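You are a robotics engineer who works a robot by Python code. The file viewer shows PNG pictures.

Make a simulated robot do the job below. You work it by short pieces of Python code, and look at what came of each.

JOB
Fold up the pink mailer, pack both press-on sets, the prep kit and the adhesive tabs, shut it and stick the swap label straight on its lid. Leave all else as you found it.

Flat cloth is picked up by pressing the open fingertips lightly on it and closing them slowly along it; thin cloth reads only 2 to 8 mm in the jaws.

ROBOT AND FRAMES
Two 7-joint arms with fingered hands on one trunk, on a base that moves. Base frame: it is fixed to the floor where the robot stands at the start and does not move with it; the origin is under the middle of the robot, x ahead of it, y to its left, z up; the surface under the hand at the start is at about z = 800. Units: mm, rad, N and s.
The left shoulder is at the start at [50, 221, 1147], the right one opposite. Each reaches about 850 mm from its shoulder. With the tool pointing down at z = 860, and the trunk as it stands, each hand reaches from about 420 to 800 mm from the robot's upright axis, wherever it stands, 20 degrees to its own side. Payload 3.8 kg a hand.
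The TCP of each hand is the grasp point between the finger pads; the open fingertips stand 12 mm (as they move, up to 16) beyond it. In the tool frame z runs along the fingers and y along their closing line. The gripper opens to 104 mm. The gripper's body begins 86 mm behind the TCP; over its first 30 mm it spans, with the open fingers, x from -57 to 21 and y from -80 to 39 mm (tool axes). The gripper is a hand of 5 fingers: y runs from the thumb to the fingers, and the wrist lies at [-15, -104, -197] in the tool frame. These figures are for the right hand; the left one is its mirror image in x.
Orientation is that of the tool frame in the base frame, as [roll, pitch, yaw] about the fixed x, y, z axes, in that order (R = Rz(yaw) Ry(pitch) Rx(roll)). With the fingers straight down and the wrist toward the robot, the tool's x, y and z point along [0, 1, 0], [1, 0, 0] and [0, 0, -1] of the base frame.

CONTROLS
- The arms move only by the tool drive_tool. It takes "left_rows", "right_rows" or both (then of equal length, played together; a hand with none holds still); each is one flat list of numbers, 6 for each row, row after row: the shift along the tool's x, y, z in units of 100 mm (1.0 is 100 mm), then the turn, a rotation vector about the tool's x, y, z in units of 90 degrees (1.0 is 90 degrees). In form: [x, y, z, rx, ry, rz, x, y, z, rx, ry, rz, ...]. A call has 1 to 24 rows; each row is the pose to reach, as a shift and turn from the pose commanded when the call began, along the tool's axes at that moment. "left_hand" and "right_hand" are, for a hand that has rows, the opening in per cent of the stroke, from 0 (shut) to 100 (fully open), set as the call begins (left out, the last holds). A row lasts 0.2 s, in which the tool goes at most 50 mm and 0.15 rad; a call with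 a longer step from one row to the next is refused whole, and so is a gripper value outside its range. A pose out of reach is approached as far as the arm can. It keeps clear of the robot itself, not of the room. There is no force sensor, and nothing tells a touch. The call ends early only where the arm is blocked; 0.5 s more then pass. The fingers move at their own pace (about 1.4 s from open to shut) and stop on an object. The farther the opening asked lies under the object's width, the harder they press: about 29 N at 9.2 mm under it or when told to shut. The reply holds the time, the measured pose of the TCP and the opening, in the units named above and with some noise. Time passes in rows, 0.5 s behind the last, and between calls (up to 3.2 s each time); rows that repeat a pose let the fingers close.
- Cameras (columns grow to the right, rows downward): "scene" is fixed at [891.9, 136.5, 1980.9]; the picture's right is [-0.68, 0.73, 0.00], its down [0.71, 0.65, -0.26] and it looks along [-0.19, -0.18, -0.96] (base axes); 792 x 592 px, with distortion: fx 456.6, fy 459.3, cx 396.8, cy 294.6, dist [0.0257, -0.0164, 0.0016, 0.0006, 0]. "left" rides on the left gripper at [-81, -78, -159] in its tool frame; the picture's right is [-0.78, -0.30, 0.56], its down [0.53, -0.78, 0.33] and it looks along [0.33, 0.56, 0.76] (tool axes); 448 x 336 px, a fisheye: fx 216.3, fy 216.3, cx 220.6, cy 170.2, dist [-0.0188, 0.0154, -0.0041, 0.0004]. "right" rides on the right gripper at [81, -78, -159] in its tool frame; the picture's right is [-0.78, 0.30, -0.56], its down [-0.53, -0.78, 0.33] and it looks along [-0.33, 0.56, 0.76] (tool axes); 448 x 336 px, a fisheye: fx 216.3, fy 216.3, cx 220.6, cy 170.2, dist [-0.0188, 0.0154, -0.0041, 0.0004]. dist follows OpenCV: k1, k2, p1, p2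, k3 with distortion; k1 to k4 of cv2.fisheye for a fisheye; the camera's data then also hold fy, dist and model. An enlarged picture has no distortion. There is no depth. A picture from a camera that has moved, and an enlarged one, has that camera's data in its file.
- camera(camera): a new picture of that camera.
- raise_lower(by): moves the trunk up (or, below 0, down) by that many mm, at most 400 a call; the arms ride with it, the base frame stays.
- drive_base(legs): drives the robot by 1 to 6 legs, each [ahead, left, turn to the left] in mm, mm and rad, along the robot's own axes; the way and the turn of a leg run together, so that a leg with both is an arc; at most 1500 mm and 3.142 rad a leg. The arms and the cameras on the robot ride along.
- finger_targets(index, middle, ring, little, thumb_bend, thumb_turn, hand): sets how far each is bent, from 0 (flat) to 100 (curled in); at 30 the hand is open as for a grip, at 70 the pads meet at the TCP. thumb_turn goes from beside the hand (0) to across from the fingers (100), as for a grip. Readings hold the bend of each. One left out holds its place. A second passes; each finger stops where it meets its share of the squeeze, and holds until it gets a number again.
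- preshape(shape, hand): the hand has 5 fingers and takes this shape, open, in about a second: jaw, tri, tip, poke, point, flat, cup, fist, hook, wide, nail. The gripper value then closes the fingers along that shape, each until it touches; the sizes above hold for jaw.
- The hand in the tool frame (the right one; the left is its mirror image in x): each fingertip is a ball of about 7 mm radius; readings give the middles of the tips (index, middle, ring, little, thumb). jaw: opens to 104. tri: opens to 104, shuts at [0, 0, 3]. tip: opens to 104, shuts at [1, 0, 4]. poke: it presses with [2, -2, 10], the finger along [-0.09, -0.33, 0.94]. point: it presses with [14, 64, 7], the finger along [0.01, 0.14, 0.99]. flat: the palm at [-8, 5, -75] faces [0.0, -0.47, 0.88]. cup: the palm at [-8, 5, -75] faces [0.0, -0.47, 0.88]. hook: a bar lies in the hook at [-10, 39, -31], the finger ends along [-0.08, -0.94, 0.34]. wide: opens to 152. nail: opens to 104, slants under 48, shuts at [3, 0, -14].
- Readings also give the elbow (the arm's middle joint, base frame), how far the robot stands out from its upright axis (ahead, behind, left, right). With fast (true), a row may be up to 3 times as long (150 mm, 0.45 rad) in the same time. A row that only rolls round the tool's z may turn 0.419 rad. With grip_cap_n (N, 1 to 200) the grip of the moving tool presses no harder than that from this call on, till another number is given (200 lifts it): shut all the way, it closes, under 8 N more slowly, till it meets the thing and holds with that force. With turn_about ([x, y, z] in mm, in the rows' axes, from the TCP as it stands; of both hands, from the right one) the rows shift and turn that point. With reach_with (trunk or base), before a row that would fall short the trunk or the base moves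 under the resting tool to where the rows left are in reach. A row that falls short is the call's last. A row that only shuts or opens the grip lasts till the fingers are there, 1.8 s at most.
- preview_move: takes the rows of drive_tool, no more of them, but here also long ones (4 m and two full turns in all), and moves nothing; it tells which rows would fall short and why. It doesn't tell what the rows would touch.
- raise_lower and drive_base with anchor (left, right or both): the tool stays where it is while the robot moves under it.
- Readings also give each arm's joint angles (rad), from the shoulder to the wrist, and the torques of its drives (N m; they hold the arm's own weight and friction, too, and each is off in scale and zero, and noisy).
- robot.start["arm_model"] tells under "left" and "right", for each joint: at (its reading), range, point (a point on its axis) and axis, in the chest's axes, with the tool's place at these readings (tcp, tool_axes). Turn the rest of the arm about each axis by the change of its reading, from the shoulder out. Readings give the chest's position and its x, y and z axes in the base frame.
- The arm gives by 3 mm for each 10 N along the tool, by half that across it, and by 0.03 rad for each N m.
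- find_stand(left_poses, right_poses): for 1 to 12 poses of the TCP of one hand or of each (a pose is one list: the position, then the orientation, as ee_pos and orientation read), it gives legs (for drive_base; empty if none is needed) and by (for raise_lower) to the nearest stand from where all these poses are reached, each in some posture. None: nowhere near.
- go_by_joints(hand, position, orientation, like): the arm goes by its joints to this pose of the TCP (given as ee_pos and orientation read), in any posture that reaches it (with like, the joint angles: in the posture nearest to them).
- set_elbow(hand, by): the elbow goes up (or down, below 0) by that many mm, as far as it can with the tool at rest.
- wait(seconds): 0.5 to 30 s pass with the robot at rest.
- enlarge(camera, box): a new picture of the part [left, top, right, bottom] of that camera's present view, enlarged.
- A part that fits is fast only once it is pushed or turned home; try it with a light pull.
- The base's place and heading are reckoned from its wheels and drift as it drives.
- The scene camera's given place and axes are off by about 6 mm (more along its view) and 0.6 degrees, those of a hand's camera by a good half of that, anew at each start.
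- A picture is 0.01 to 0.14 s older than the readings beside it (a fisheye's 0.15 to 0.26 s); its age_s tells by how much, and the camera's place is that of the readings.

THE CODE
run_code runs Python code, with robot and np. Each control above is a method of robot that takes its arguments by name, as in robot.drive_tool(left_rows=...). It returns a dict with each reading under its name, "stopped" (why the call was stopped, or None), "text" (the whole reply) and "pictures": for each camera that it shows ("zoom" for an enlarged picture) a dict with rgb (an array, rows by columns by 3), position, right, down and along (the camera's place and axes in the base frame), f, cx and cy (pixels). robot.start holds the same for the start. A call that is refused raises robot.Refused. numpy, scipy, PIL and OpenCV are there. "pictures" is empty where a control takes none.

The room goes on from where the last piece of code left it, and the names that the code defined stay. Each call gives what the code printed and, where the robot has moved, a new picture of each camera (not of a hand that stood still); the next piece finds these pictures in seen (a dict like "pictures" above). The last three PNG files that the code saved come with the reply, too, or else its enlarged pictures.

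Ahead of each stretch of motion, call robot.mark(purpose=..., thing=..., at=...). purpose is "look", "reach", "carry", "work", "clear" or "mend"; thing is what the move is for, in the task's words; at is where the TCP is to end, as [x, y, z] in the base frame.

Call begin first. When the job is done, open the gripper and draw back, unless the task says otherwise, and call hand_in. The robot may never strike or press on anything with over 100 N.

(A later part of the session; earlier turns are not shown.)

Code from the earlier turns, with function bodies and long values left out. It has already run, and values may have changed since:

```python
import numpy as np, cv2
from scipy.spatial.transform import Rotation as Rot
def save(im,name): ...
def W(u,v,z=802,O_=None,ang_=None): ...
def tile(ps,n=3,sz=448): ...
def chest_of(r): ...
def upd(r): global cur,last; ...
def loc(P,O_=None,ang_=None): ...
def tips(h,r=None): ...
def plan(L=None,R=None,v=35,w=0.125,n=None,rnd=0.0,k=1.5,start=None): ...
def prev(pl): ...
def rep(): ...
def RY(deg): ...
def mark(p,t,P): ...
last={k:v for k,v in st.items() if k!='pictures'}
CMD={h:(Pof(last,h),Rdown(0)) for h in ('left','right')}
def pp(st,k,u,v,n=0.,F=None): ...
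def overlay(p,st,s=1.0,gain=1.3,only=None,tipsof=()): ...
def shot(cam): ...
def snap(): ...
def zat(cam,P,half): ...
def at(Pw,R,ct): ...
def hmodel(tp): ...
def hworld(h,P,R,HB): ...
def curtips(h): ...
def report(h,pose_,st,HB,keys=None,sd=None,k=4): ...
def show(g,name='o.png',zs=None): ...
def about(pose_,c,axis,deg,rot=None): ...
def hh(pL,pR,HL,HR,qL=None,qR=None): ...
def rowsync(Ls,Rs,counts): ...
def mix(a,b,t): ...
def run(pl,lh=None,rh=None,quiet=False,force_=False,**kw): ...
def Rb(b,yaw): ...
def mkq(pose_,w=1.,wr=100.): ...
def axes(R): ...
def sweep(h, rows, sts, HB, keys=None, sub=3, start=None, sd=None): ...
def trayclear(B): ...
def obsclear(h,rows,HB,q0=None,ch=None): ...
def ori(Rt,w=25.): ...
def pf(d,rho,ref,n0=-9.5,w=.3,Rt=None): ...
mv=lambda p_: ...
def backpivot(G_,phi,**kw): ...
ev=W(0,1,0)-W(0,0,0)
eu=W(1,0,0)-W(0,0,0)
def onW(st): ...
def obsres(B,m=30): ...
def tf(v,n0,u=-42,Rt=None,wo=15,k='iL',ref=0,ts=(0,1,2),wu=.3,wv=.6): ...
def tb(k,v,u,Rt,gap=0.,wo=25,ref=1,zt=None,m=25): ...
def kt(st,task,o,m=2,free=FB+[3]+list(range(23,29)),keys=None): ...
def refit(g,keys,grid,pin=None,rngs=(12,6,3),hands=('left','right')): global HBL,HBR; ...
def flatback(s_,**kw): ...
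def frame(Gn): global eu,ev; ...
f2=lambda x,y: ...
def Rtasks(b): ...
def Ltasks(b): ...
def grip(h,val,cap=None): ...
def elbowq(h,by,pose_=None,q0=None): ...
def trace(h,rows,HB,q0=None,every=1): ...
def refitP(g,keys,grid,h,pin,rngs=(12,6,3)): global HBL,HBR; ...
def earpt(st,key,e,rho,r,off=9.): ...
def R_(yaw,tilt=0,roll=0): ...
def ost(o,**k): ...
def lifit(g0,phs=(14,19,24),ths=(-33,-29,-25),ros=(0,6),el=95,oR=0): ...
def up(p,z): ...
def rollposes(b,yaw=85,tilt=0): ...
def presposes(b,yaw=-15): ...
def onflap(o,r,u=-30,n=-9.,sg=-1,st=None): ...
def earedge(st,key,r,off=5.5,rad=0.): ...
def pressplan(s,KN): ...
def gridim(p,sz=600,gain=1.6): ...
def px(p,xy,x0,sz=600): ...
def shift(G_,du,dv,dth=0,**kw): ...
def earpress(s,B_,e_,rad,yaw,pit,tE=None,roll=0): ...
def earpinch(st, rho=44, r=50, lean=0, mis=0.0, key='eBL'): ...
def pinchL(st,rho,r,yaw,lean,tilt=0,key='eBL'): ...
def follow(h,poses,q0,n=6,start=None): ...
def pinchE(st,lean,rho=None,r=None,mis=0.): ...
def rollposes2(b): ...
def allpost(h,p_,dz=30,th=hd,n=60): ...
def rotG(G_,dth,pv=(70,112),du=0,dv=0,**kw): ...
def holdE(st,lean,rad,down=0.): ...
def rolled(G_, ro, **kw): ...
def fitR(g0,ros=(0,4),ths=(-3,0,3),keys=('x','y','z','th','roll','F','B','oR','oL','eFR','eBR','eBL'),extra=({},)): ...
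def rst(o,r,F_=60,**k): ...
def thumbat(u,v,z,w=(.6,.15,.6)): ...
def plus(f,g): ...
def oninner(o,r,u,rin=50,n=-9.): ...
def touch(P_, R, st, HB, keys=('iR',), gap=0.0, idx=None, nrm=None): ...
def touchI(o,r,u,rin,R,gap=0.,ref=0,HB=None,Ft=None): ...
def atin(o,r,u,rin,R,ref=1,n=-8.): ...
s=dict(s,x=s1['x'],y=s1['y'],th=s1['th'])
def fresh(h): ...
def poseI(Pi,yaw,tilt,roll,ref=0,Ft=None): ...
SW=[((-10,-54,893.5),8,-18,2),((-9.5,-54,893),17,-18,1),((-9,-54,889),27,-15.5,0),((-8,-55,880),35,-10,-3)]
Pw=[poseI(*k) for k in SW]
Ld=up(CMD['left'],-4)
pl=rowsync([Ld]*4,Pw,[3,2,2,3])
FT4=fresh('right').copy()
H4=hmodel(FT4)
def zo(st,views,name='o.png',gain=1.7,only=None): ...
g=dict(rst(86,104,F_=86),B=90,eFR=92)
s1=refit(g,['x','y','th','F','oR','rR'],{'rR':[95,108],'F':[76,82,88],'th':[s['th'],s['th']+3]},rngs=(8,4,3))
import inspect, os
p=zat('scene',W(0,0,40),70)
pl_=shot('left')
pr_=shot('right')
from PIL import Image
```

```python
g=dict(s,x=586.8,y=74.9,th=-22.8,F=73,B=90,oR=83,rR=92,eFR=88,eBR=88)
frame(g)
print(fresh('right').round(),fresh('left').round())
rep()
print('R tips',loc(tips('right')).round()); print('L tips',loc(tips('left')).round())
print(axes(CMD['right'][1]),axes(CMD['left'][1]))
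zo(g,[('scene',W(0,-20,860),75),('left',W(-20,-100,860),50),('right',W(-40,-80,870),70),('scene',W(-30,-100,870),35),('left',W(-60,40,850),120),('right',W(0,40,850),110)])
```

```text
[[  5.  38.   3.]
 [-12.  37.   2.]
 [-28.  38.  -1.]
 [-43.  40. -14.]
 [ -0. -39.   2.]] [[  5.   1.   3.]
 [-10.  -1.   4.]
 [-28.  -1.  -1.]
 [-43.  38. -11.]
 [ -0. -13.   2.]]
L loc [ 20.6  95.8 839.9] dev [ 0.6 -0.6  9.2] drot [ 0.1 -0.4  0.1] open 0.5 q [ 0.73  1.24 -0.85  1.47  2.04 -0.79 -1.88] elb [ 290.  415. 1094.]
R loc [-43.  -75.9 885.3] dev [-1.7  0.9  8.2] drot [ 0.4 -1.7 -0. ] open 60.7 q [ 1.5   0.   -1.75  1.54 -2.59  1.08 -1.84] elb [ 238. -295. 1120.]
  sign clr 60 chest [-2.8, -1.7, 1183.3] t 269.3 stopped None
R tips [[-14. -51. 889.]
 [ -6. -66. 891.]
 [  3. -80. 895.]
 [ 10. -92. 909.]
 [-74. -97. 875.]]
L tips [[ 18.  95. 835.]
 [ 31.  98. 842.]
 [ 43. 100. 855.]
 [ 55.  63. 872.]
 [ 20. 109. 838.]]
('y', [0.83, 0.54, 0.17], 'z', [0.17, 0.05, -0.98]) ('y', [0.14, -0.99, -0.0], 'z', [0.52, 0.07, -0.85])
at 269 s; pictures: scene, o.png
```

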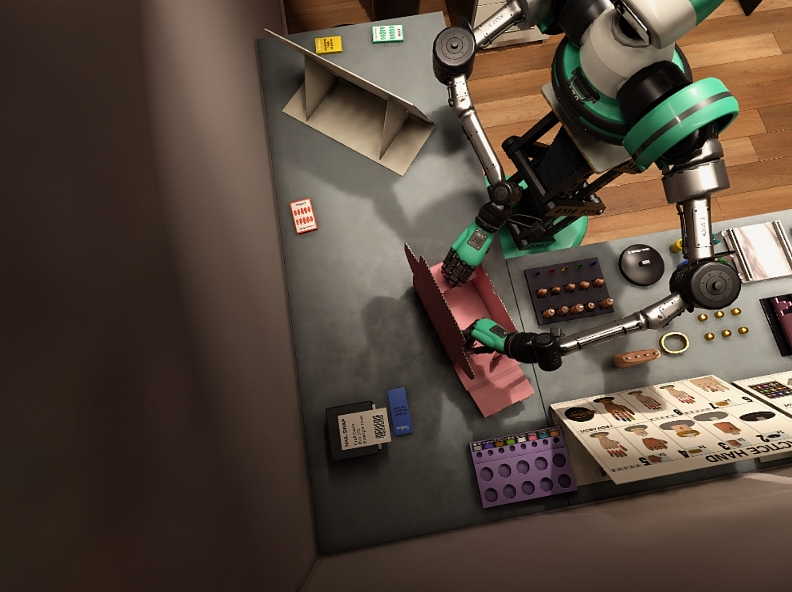

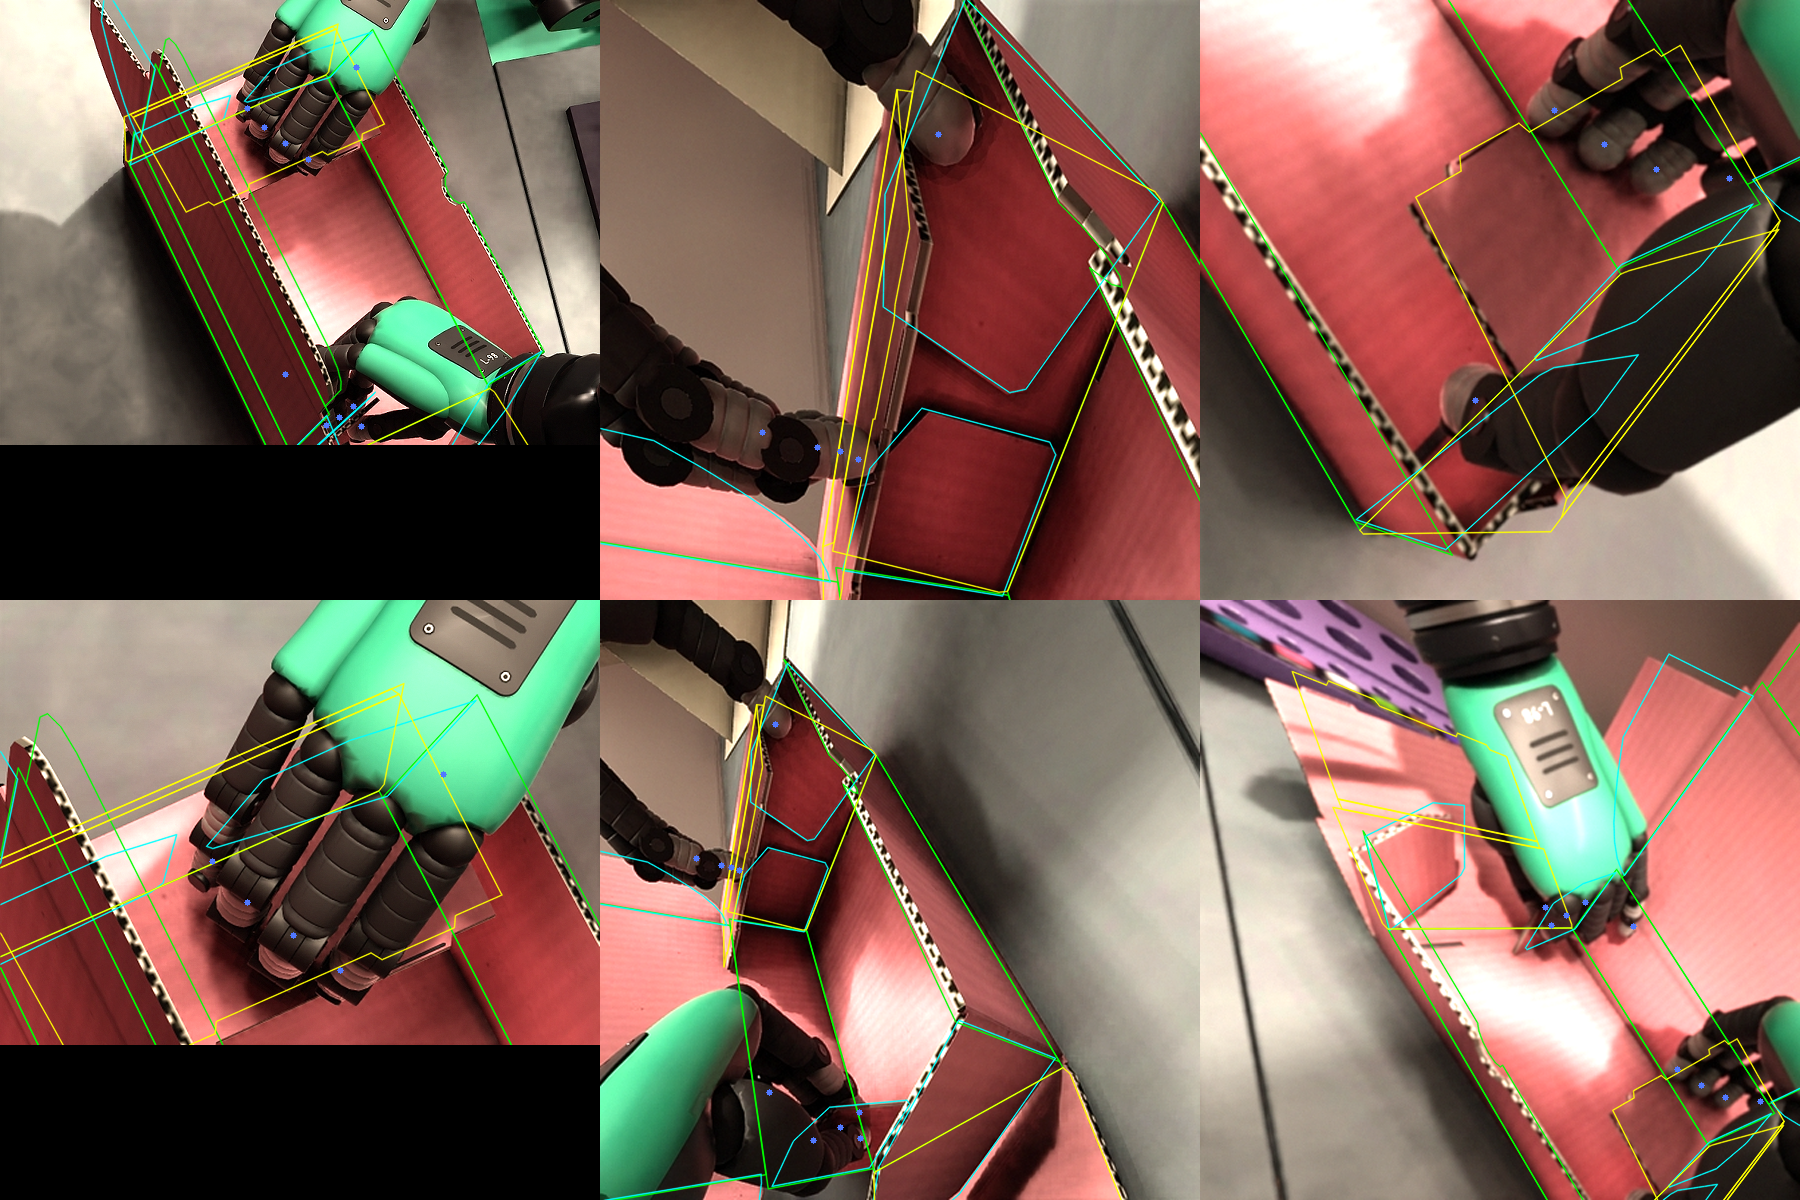

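```python
print({k:v for k,v in last.items() if 'bend' in k or 'finger' in k})
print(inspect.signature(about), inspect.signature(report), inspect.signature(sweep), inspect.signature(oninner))
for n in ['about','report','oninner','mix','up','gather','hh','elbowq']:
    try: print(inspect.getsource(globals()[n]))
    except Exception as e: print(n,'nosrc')
R0=CMD['right'][1]; Rl=RY(0).T@R0
print(Rot.from_matrix(Rl).as_euler('ZXY',degrees=True))
tp=curtips('right'); print(tp)
Pm=tips('right')[1]; print(loc(Pm))
for yw in (15,20,25):
  for tl in (2,-20,-26):
    for thb in (tp[4],np.array([0.2,-83,-13.6]),np.array([0.2,-68,-3])):
        R=R_(yw,tl,0); P,_=at(Pm,R,tp[1]); T=P+np.vstack([tp[:4],thb])@R.T
        print(yw,tl,loc(T).round().tolist())
```

```text
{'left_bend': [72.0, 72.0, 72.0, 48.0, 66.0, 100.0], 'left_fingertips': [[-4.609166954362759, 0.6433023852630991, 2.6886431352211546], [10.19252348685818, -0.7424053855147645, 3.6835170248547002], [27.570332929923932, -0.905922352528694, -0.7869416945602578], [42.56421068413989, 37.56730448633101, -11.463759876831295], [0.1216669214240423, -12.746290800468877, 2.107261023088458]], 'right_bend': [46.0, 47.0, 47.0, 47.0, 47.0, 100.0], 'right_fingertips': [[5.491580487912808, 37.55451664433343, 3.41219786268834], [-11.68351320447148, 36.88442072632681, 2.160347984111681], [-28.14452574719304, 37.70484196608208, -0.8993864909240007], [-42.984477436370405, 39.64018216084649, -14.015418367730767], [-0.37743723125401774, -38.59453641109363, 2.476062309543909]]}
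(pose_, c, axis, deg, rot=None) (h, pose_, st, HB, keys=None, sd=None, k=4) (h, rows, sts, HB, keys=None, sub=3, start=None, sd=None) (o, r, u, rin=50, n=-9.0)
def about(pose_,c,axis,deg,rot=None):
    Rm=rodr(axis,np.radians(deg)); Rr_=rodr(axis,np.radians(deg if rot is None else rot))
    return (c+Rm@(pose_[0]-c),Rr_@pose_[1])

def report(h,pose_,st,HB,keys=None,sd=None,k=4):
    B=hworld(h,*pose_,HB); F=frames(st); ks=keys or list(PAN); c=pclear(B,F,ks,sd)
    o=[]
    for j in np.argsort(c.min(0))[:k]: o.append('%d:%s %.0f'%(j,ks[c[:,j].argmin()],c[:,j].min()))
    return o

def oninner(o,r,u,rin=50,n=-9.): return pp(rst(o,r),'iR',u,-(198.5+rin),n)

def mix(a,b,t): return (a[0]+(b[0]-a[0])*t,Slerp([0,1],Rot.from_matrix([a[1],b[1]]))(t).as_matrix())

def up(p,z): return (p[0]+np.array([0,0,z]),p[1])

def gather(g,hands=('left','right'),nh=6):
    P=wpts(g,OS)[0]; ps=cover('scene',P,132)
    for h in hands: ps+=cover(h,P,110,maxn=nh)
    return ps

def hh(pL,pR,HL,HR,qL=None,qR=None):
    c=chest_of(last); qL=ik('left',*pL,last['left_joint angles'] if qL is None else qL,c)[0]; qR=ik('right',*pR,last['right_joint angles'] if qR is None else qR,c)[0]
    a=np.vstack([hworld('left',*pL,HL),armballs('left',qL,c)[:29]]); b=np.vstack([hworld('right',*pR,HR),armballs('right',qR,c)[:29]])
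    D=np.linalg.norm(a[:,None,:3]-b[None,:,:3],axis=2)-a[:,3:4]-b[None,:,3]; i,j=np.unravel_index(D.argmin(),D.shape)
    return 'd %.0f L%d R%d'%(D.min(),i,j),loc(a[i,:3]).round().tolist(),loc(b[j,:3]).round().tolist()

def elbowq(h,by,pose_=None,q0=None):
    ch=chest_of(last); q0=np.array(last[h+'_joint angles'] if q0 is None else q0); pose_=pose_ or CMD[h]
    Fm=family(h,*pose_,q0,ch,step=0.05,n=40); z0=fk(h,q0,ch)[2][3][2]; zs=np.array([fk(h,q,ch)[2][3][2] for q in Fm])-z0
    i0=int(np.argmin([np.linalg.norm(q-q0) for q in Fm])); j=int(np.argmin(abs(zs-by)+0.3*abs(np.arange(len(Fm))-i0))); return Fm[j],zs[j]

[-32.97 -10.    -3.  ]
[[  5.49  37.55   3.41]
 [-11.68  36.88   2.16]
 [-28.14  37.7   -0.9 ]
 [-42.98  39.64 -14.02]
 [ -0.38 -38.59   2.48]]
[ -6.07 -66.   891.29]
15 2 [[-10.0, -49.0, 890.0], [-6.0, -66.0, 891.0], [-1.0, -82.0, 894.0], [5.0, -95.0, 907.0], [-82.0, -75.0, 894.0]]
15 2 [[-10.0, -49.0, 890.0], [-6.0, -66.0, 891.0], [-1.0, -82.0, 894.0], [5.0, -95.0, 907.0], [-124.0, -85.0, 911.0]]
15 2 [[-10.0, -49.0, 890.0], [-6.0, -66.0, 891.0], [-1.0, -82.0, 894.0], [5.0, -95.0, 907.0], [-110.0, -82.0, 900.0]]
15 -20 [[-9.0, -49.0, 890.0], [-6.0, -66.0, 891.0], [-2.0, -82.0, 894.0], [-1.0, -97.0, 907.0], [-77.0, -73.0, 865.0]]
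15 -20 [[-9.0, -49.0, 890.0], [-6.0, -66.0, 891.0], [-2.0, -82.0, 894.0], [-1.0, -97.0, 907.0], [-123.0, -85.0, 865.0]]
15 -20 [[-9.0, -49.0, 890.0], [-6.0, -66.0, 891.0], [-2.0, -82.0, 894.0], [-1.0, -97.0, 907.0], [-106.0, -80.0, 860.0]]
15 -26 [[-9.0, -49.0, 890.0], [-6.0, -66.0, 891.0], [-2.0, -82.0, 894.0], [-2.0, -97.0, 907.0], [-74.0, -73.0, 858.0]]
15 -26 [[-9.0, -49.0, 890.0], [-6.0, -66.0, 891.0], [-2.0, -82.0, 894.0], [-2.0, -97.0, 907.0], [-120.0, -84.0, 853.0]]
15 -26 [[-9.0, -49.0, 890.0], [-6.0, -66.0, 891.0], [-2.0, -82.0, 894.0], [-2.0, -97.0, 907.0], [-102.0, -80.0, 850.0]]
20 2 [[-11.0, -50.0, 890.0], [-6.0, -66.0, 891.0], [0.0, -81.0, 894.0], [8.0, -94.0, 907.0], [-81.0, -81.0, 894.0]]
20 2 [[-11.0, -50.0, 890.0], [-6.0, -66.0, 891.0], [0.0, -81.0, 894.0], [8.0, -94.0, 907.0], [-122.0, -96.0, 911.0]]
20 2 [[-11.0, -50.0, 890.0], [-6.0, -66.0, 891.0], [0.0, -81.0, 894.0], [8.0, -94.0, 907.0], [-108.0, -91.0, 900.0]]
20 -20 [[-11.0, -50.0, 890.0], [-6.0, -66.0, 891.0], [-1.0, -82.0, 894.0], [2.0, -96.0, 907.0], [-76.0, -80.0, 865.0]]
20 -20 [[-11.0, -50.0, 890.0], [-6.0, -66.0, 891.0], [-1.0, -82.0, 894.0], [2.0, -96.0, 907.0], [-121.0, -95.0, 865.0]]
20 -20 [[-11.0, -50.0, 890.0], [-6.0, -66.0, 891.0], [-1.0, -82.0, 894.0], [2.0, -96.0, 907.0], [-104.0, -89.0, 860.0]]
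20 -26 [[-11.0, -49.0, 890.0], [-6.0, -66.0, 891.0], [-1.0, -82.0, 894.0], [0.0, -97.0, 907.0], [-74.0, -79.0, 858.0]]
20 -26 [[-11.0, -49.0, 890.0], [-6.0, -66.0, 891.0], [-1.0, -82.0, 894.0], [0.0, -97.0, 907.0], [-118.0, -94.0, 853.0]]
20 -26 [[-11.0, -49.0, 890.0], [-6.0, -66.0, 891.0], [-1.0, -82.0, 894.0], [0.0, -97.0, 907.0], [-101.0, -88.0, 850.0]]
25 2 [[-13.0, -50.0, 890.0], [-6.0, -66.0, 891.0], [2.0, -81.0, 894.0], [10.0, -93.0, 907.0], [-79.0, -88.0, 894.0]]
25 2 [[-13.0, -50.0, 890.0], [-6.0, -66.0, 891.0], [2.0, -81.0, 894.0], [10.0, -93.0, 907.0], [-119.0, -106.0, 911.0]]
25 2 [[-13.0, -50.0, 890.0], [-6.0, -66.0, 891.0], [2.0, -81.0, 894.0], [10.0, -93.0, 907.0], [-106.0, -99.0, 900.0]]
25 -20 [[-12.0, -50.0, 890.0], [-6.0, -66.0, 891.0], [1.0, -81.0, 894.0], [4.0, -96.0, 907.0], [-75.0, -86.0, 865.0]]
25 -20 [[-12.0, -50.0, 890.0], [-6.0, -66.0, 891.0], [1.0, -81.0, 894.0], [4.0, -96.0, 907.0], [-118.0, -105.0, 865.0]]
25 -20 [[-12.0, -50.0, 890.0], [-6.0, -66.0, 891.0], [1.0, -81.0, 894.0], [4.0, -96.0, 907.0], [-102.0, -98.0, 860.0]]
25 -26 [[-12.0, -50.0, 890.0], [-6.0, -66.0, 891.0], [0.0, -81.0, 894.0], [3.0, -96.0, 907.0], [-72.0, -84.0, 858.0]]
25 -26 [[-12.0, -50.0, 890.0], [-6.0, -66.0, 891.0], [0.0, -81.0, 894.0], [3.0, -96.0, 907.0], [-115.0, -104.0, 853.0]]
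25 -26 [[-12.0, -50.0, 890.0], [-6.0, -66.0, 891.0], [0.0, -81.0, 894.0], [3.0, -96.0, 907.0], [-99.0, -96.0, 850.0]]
at 269 s; pictures: none, as the robot has not moved
```

```python
tp=curtips('right'); Pm=tips('right')[1]
HB0=hmodel(tp); tpo=np.vstack([tp[:4],[0.2,-83,-13.6]]); HBo=hmodel(tpo); tpc=np.vstack([tp[:4],[0.2,-68,-3]]); HBc=hmodel(tpc)
low=np.array([0,0,-4.])
pA=at(Pm+low+[0,0,0],R_(26,3,-2),tp[1])
pB=at(Pm+low+2*eu,R_(20,-23,0),tp[1])
pC=(pB[0]+15*eu+8*ev+[0,0,6],pB[1])
pl1=plan(R=[pA],v=20,w=0.1)
q=trace('right',pl1['right'],HB0)
pl2=plan(R=[pB,pC],v=20,w=0.1,start={'right':pA})
q2=trace('right',pl2['right'],HBo,q0=q)
prev(plan(R=[pA,pB,pC]))
ks=['F','eFR','oR','iR','lid','B','dR']
for p_,H in ((CMD['right'],HB0),(pA,HB0),(pA,HBo),(mix(pA,pB,.4),HBo),(mix(pA,pB,.6),HBo),(pB,HBo),(pB,HBc)):
    print(report('right',up(p_,4),g,H,ks,k=7))
print(report('right',pC,dict(g,F=88),HBc,ks,k=7))
print(hh(CMD['left'],pC,hmodel(curtips('left')),HBc))
```

```text
['62(5)', '62(5)', '64(5)', '66(5)', '67(5)'] [ 1.52 -0.14 -1.66  1.28 -2.26  1.21 -2.01] [ 242. -259. 1131.]
['67(5)', '65(5)', '63(5)', '62(5)', '61(5)', '60(5) m0.00', '61(5) m0.00', '62(5) m0.01'] [ 1.47 -0.11 -1.84  1.45 -2.86  1.2  -1.47] [ 237. -265. 1112.]
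PREVIEW every row is in reach
right fingertips at the last pose, as now bent (base frame): [[577.0, 34.0, 893.0], [575.0, 17.0, 894.0], [574.0, 0.0, 897.0], [570.0, -14.0, 910.0], [506.0, 32.0, 864.0]]
['1:iR -9', '0:iR -6', '2:iR -4', '34:iR -4', '10:iR -2', '16:iR 1', '4:iR 3']
['0:iR -6', '1:iR -4', '2:iR 1', '10:iR 3', '16:iR 4', '4:iR 4', '22:iR 10']
['0:iR -6', '1:iR -4', '2:iR 1', '10:iR 3', '16:iR 4', '22:iR 10', '15:iR 14']
['0:iR -5', '1:iR -4', '2:iR 1', '10:iR 4', '16:iR 6', '22:iR 11', '9:iR 16']
['0:iR -5', '1:iR -4', '2:iR 1', '10:iR 5', '16:iR 6', '22:iR 11', '3:iR 16']
['0:iR -5', '1:iR -4', '2:iR 1', '10:iR 5', '16:iR 7', '33:F 9', '34:F 9']
['34:F -5', '0:iR -5', '1:iR -4', '33:F -1', '2:iR 1', '4:F 1', '10:iR 5']
['1:iR -3', '34:F -2', '33:F -0', '4:F 0', '2:iR 2', '0:iR 3', '16:iR 8']
('d 78 L11 R10', [-7.0, 55.0, 900.0], [6.0, -41.0, 903.0])
at 269 s; pictures: scene
```

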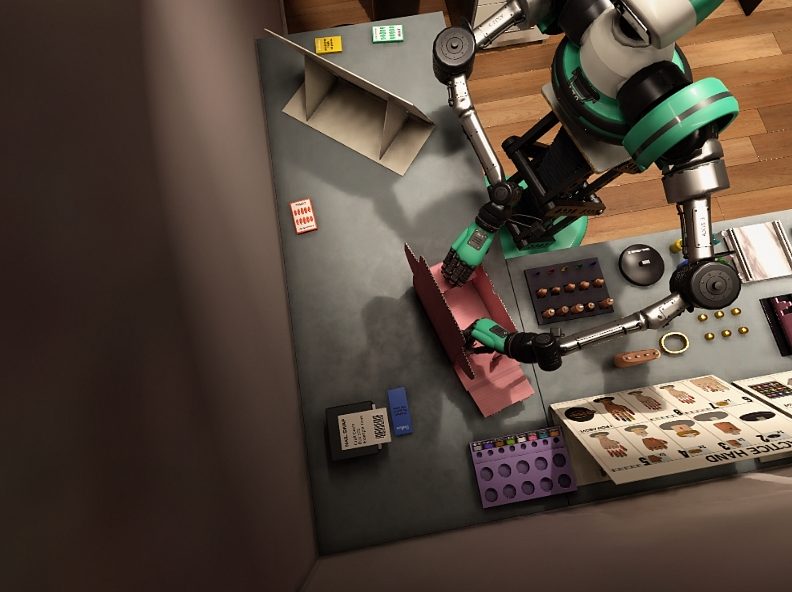

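```python
ch=chest_of(last)
for yw in (18,24,30):
  for tl in (-18,-23):
    for ro in (-8,-3,3,8):
        pB=at(Pm+low+2*eu,R_(yw,tl,ro),tp[1]); pC=(pB[0]+15*eu+8*ev+[0,0,6],pB[1])
        o=follow('right',[pA,pB,pC],last['right_joint angles'])
        T=loc(pB[0]+tpc@pB[1].T)
        print(yw,tl,ro,[x[:3] for x in o[1:]],o[-1][3].round(2),T[:4,2].round(),T[4].round())
```

```text
18 -18 -8 [(np.float64(0.0), np.float64(0.17), 73), (np.float64(0.0), np.float64(0.16), 77)] [ 1.51 -0.24 -1.84  1.3  -2.68  1.31 -1.59] [884. 887. 893. 908.] [-104.  -85.  858.]
18 -18 -3 [(np.float64(0.0), np.float64(0.13), 65), (np.float64(0.0), np.float64(0.15), 68)] [ 1.49 -0.18 -1.81  1.37 -2.71  1.26 -1.56] [885. 887. 891. 905.] [-104.  -86.  859.]
18 -18 3 [(np.float64(0.0), np.float64(0.09), 60), (np.float64(0.0), np.float64(0.11), 61)] [ 1.47 -0.1  -1.78  1.43 -2.75  1.18 -1.52] [887. 887. 890. 902.] [-104.  -86.  860.]
18 -18 8 [(np.float64(0.0), np.float64(0.05), 59), (np.float64(0.0), np.float64(0.08), 59)] [ 1.44 -0.04 -1.75  1.48 -2.79  1.11 -1.49] [889. 887. 888. 899.] [-104.  -87.  861.]
18 -23 -8 [(np.float64(0.0), np.float64(0.06), 72), (np.float64(0.0), np.float64(0.08), 76)] [ 1.49 -0.24 -1.88  1.32 -2.78  1.33 -1.51] [884. 887. 893. 907.] [-101.  -84.  849.]
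18 -23 -3 [(np.float64(0.0), np.float64(0.02), 64), (np.float64(0.0), np.float64(0.04), 67)] [ 1.48 -0.17 -1.85  1.39 -2.82  1.27 -1.48] [886. 887. 891. 905.] [-101.  -85.  850.]
18 -23 3 [(np.float64(0.0), np.float64(0.0), 61), (np.float64(0.0), np.float64(0.02), 63)] [ 1.5  -0.11 -1.87  1.45 -2.84  1.18 -1.4 ] [887. 887. 890. 902.] [-102.  -86.  852.]
18 -23 8 [(np.float64(0.0), np.float64(0.0), 64), (np.float64(0.0), np.float64(0.03), 64)] [ 1.55 -0.07 -1.92  1.5  -2.83  1.09 -1.28] [889. 887. 888. 899.] [-102.  -86.  853.]
24 -18 -8 [(np.float64(0.0), np.float64(0.14), 65), (np.float64(0.0), np.float64(0.16), 68)] [ 1.51 -0.17 -1.83  1.38 -2.71  1.23 -1.64] [884. 887. 893. 908.] [-101.  -96.  858.]
24 -18 -3 [(np.float64(0.0), np.float64(0.11), 61), (np.float64(0.0), np.float64(0.13), 63)] [ 1.49 -0.11 -1.81  1.43 -2.73  1.17 -1.62] [885. 887. 891. 905.] [-101.  -96.  859.]
24 -18 3 [(np.float64(0.0), np.float64(0.07), 60), (np.float64(0.0), np.float64(0.1), 60)] [ 1.46 -0.04 -1.77  1.48 -2.76  1.08 -1.6 ] [887. 887. 890. 902.] [-102.  -97.  860.]
24 -18 8 [(np.float64(0.0), np.float64(0.05), 58), (np.float64(0.0), np.float64(0.08), 58)] [ 1.43  0.02 -1.74  1.51 -2.78  1.01 -1.58] [889. 887. 888. 899.] [-102.  -97.  861.]
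24 -23 -8 [(np.float64(0.0), np.float64(0.02), 64), (np.float64(0.0), np.float64(0.04), 66)] [ 1.5  -0.17 -1.88  1.41 -2.82  1.25 -1.55] [884. 887. 893. 907.] [-99. -94. 849.]
24 -23 -3 [(np.float64(0.0), np.float64(0.0), 61), (np.float64(0.0), np.float64(0.02), 63)] [ 1.5  -0.11 -1.87  1.46 -2.84  1.17 -1.51] [886. 887. 891. 905.] [-99. -95. 850.]
24 -23 3 [(np.float64(0.0), np.float64(0.0), 64), (np.float64(0.0), np.float64(0.03), 64)] [ 1.54 -0.06 -1.91  1.51 -2.83  1.07 -1.4 ] [887. 887. 890. 902.] [-99. -96. 852.]
24 -23 8 [(np.float64(0.0), np.float64(0.0), 70), (np.float64(0.0), np.float64(0.03), 71)] [ 1.62 -0.03 -1.98  1.54 -2.83  0.96 -1.27] [889. 887. 888. 899.] [-99. -96. 853.]
30 -18 -8 [(np.float64(0.0), np.float64(0.11), 62), (np.float64(0.0), np.float64(0.14), 63)] [ 1.51 -0.1  -1.83  1.44 -2.73  1.14 -1.71] [884. 887. 893. 908.] [ -98. -106.  858.]
30 -18 -3 [(np.float64(0.0), np.float64(0.09), 61), (np.float64(0.0), np.float64(0.12), 61)] [ 1.49 -0.04 -1.8   1.48 -2.74  1.07 -1.7 ] [885. 887. 891. 905.] [ -98. -106.  859.]
30 -18 3 [(np.float64(0.0), np.float64(0.08), 58), (np.float64(0.0), np.float64(0.11), 59)] [ 1.46  0.02 -1.76  1.51 -2.75  0.98 -1.69] [887. 887. 890. 902.] [ -98. -107.  860.]
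30 -18 8 [(np.float64(0.0), np.float64(0.07), 47), (np.float64(0.0), np.float64(0.11), 48)] [ 1.43  0.08 -1.73  1.53 -2.75  0.9  -1.69] [889. 887. 888. 899.] [ -98. -107.  861.]
30 -23 -8 [(np.float64(0.0), np.float64(0.0), 62), (np.float64(0.0), np.float64(0.03), 63)] [ 1.52 -0.1  -1.89  1.47 -2.84  1.15 -1.59] [884. 887. 893. 907.] [ -95. -104.  849.]
30 -23 -3 [(np.float64(0.0), np.float64(0.0), 64), (np.float64(0.0), np.float64(0.03), 64)] [ 1.55 -0.05 -1.91  1.51 -2.83  1.06 -1.52] [886. 887. 891. 905.] [ -95. -105.  850.]
30 -23 3 [(np.float64(0.0), np.float64(0.0), 66), (np.float64(0.0), np.float64(0.03), 67)] [ 1.61 -0.02 -1.96  1.54 -2.83  0.94 -1.39] [887. 887. 890. 902.] [ -95. -105.  852.]
30 -23 8 [(np.float64(0.0), np.float64(0.0), 74), (np.float64(0.0), np.float64(0.04), 77)] [ 1.75 -0.05 -2.11  1.56 -2.83  0.8  -1.14] [889. 887. 888. 899.] [ -95. -106.  853.]
at 269 s; pictures: none, as the robot has not moved
```

```python
pA=at(Pm+low,R_(26,3,-2),tp[1])
pB=at(Pm+low+1*eu,R_(20,-20,-1),tp[1])
mark('mend','front wall of the pink mailer',pB[0])
run(plan(R=[pA],L=[up(CMD['left'],-4)],v=20,w=0.08))
print(loc(tips('right')).round())
r=upd(robot.finger_targets(thumb_bend=14,hand='right')); print(r['right_bend'])
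print(fresh('right').round(1)); print(loc(tips('right')).round())
snap()
zo(g,[('scene',W(0,-20,860),75),('left',W(-20,-100,860),50),('right',W(-40,-80,870),90)])
```

```text
L loc [ 20.6  96.1 839.4] dev [ 0.6 -0.3 12.7] drot [ 0.1 -0.6  0.2] open 0.2 q [ 0.72  1.24 -0.85  1.47  2.04 -0.78 -1.88] elb [ 290.  412. 1095.]
R loc [-45.9 -71.4 896.7] dev [-1.7  0.2  5.7] drot [-0.1 -1.5  0.3] open 61.2 q [ 1.48 -0.12 -1.61  1.33 -2.33  1.25 -2.02] elb [ 246. -264. 1119.]
  sign clr 61 chest [-0.7, -0.2, 1183.6] t 270.7 stopped None
[[-15. -50. 891.]
 [ -6. -64. 892.]
 [  1. -79. 897.]
 [ 10. -91. 911.]
 [-80. -89. 894.]]
[46.0, 45.0, 47.0, 47.0, 17.0, 100.0]
[[  5.   37.2   2.9]
 [-11.1  38.4   3.4]
 [-28.3  38.1  -1. ]
 [-43.9  39.6 -14.6]
 [ -5.3 -71.   -3.1]]
[[ -15.  -51.  892.]
 [  -6.  -64.  892.]
 [   1.  -80.  898.]
 [   9.  -92.  912.]
 [-107. -107.  902.]]
at 272 s; pictures: scene, right, o.png
```

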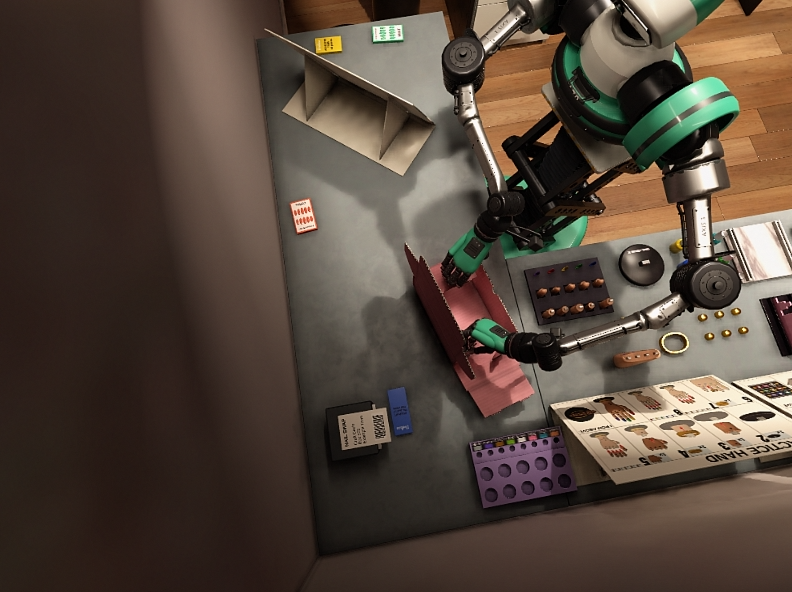

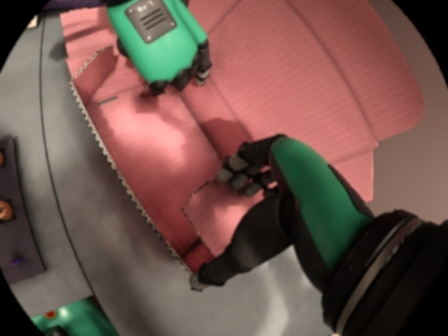

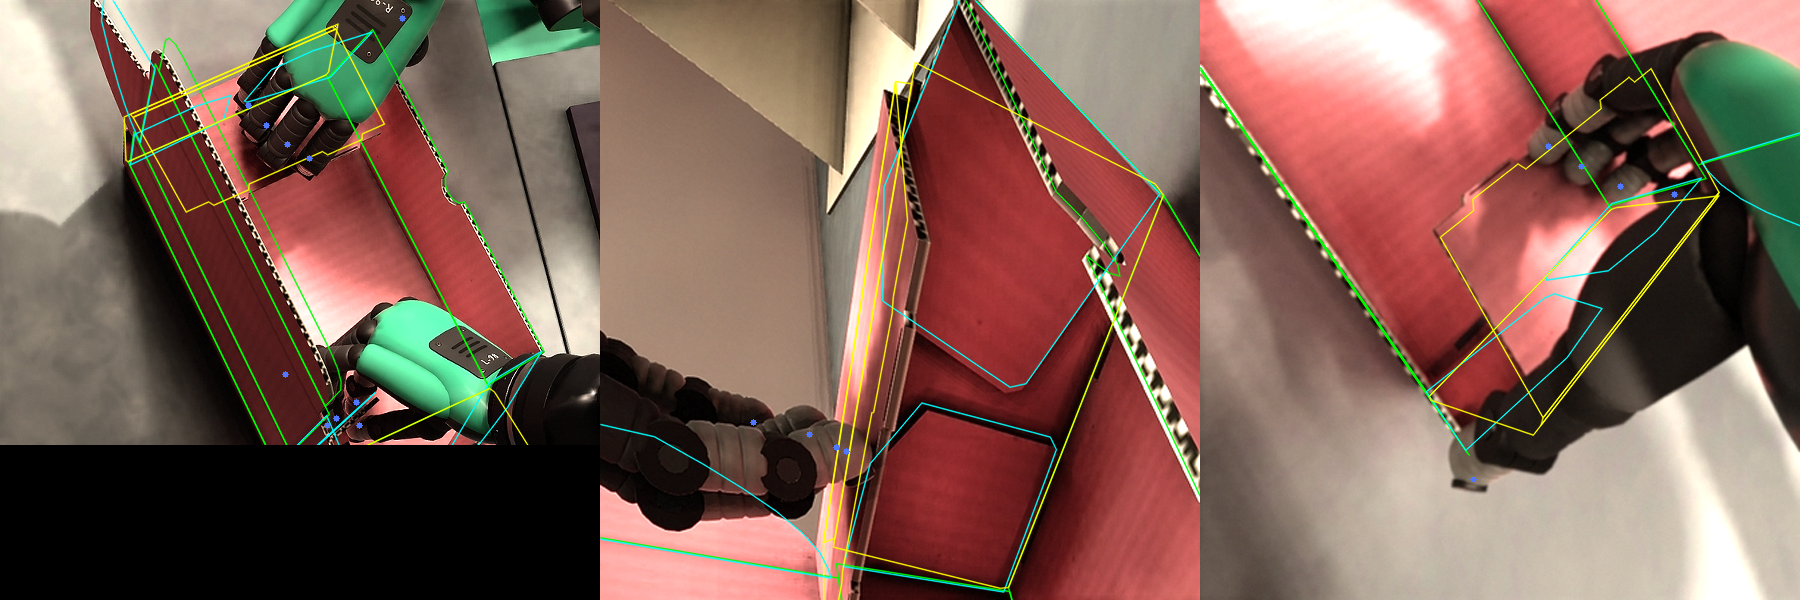

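```python
tp=curtips('right'); print(fresh('right')[4])
tp=curtips('right')
Pm2=Pm+low-2*eu
pM=at(Pm2+1*eu,R_(20,-6,-1),tp[1])
pB=at(Pm2,R_(20,-20,-1),tp[1])
HB1=hmodel(tp)
for p_ in (pM,mix(pM,pB,.5),pB): print(report('right',up(p_,5),g,HB1,ks,k=6), loc(p_[0]+tp@p_[1].T)[4].round())
run(plan(R=[pM,pB],v=20,w=0.09,rnd=0.6))
print(fresh('right').round(1)); print(loc(tips('right')).round())
snap()
zo(g,[('scene',W(0,-20,860),75),('left',W(-20,-100,860),50),('right',W(-40,-80,870),90)])
```

```text
[ -5.26 -70.96  -3.14]
['0:iR -4', '1:iR -3', '2:iR 3', '10:iR 6', '16:iR 7', '4:F 13'] [-112.  -98.  882.]
['0:iR -4', '1:iR -3', '2:iR 3', '4:F 6', '10:iR 6', '16:iR 7'] [-111.  -97.  869.]
['0:iR -4', '1:iR -3', '34:F 1', '2:iR 3', '10:iR 6', '4:F 7'] [-109.  -96.  856.]
L loc [ 20.6  96.  839.4] dev [ 0.6 -0.4 12.7] drot [ 0.1 -0.6  0.2] open 0.2 q [ 0.72  1.24 -0.85  1.47  2.04 -0.78 -1.88] elb [ 290.  412. 1095.]
R loc [-47.4 -68.3 880.6] dev [-0.7 -0.1  3.5] drot [ 0.  -0.8  0.1] open 95.1 q [ 1.42 -0.07 -1.78  1.54 -2.87  1.29 -1.54] elb [ 238. -275. 1096.]
  sign clr 55 chest [-1.8, -1.3, 1182.8] t 273.3 stopped None
[[  5.7  37.7   3.1]
 [-12.2  39.4   4.1]
 [-28.5  38.1  -1.4]
 [-43.9  40.5 -14.2]
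 [ -5.6 -70.9  -4.3]]
[[ -15.  -51.  891.]
 [  -7.  -67.  891.]
 [  -5.  -83.  896.]
 [  -2.  -98.  909.]
 [-109.  -97.  860.]]
at 273 s; pictures: scene, right, o.png
```

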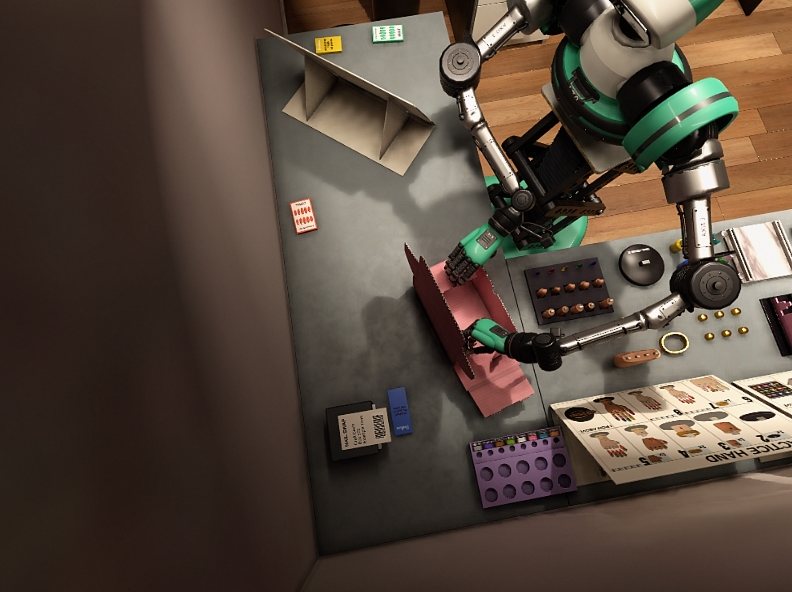

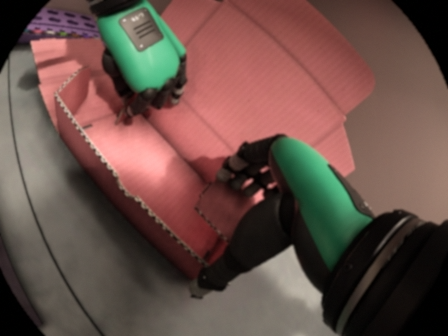

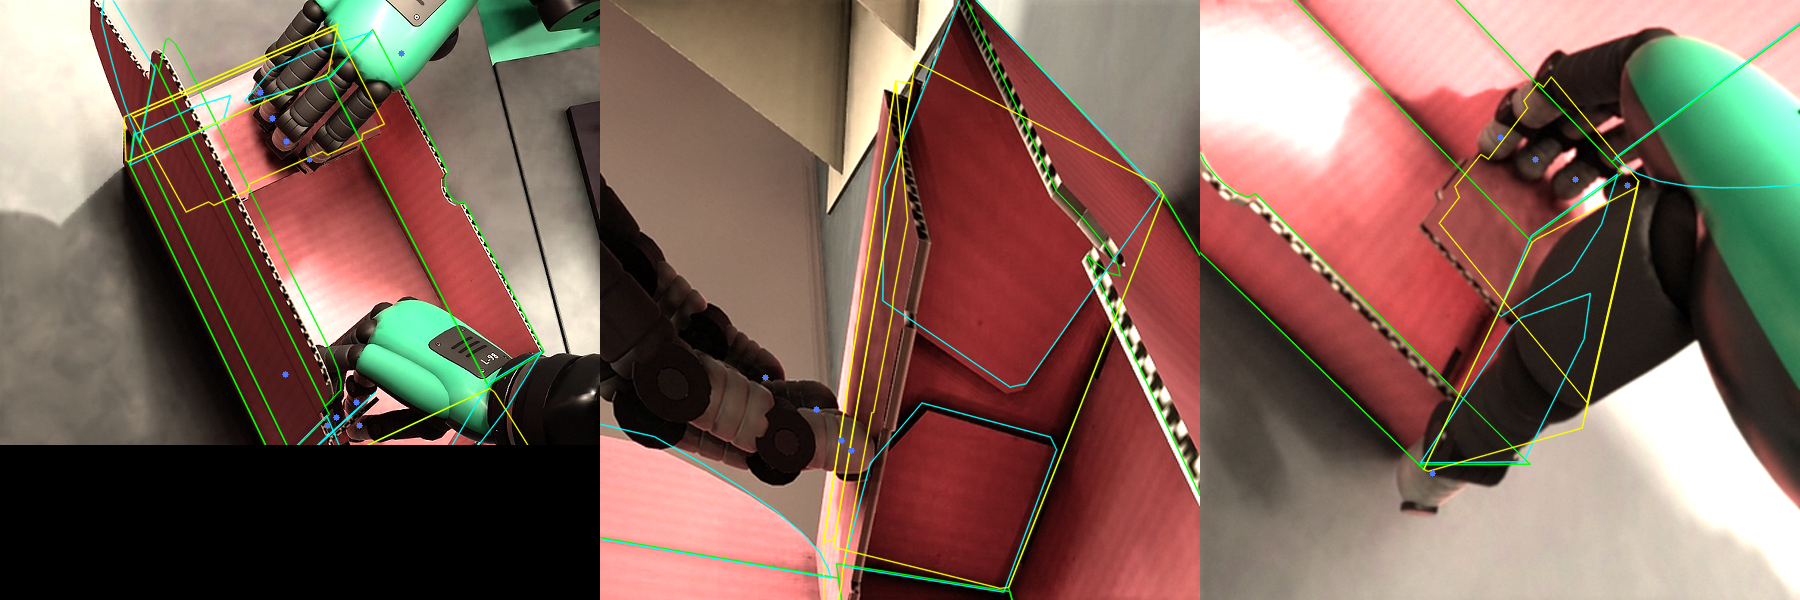

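```python
mark('work','front wall of the pink mailer',CMD['right'][0]+8*eu+[0,0,6])
r=upd(robot.finger_targets(thumb_bend=45,hand='right')); print(r['right_bend'],r['stopped'])
print(fresh('right').round(1)); print(loc(tips('right')).round())
snap()
zo(g,[('scene',W(0,-20,860),75),('left',W(-20,-100,860),50),('right',W(-40,-80,870),90)])
```

```text
[46.0, 43.0, 47.0, 47.0, 52.0, 99.0] None
[[  5.7  37.7   3.1]
 [-12.1  41.7   3.8]
 [-28.5  38.1  -1.4]
 [-43.9  40.5 -14.2]
 [  2.7 -25.5   1.5]]
[[-17. -51. 888.]
 [ -7. -67. 889.]
 [ -7. -84. 893.]
 [ -4. -99. 906.]
 [-72. -75. 867.]]
at 275 s; pictures: scene, right, o.png
```

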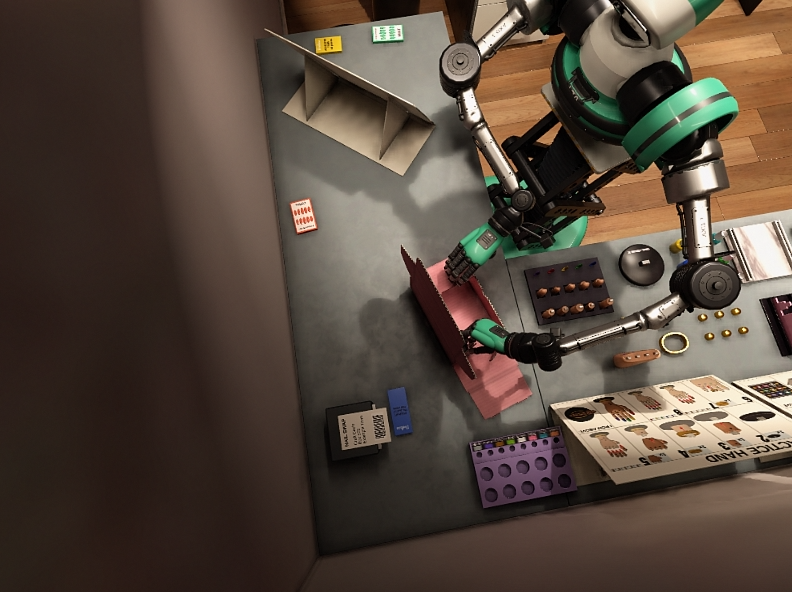

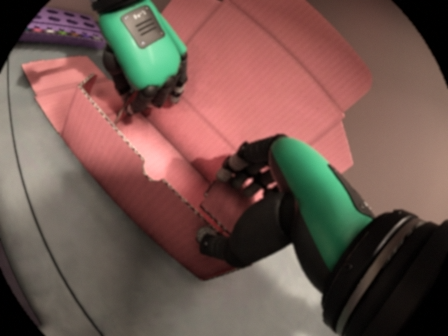

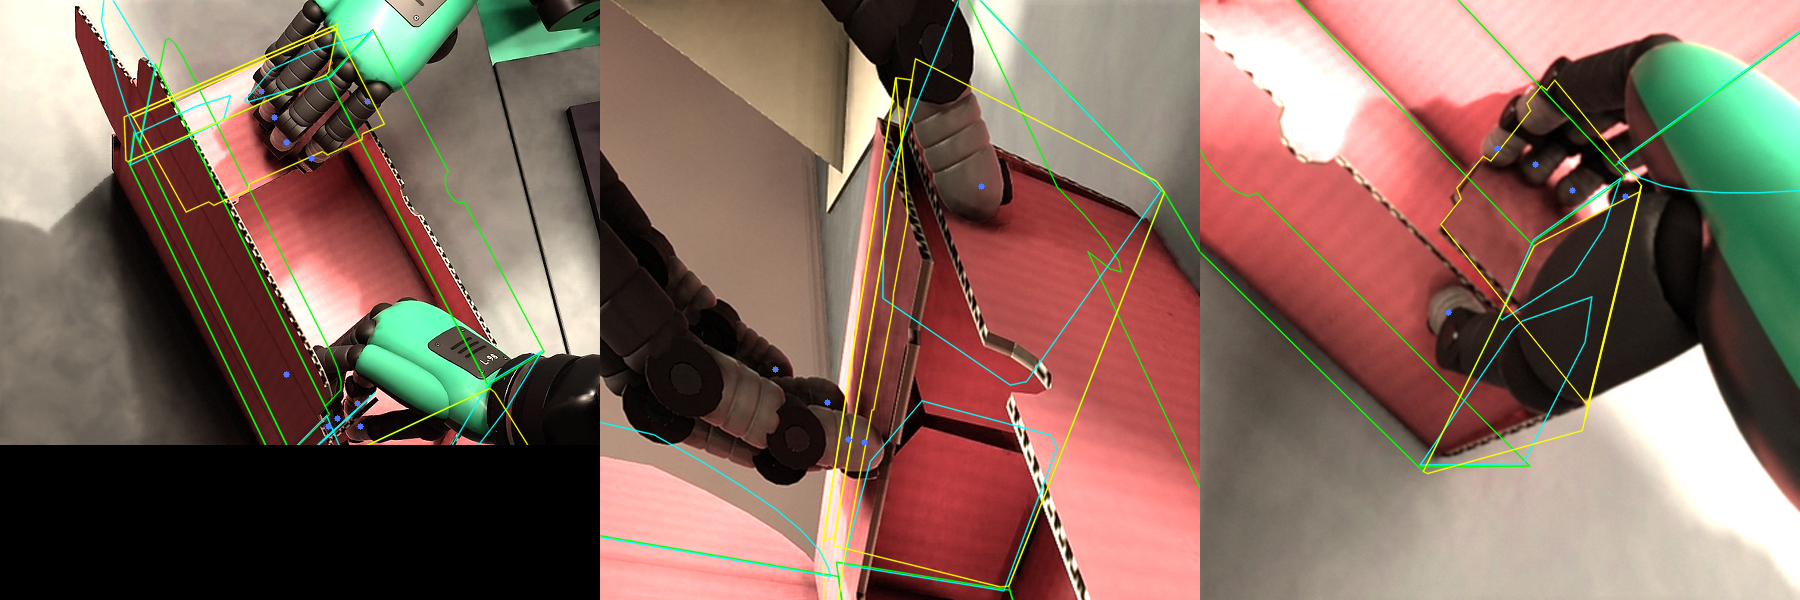

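```python
g2=refit(dict(g,F=94,th=-21.5,x=589,y=74,eFL=62,oR=86,eFR=88),['x','y','th','F','B','oL','eFL','oR'],{'F':(90,95,100),'th':(-22.5,-21,-19.5)})
print({k:round(v,1) for k,v in g2.items()})
frame(g2); print(loc(tips('right')).round())
zo(g2,[('scene',W(0,-20,860),75),('left',W(-20,-100,860),50),('right',W(-40,-80,870),90),('scene',W(-50,-60,870),30),('left',W(-60,40,850),120),('right',W(0,40,850),110)])
```

```text
{'x': 591.79, 'y': 71.72, 'th': -20.39, 'F': 94.02, 'B': 89.29, 'oL': -0.0, 'eFL': 60.81, 'oR': 86.58} n 125 rms 0.49
{'x': 591.8, 'y': 71.7, 'z': 803.0, 'th': -20.4, 'F': 94.0, 'eFL': 60.8, 'eFR': 88, 'B': 89.3, 'eBL': 107, 'oL': -0.0, 'rL': 3, 'eBR': 88, 'lid': 1.2, 'oR': 86.6, 'rR': 92, 'dL': 0.7}
[[-25. -49. 888.]
 [-16. -65. 889.]
 [-16. -82. 893.]
 [-14. -97. 906.]
 [-81. -70. 867.]]
at 275 s; pictures: o.png
```

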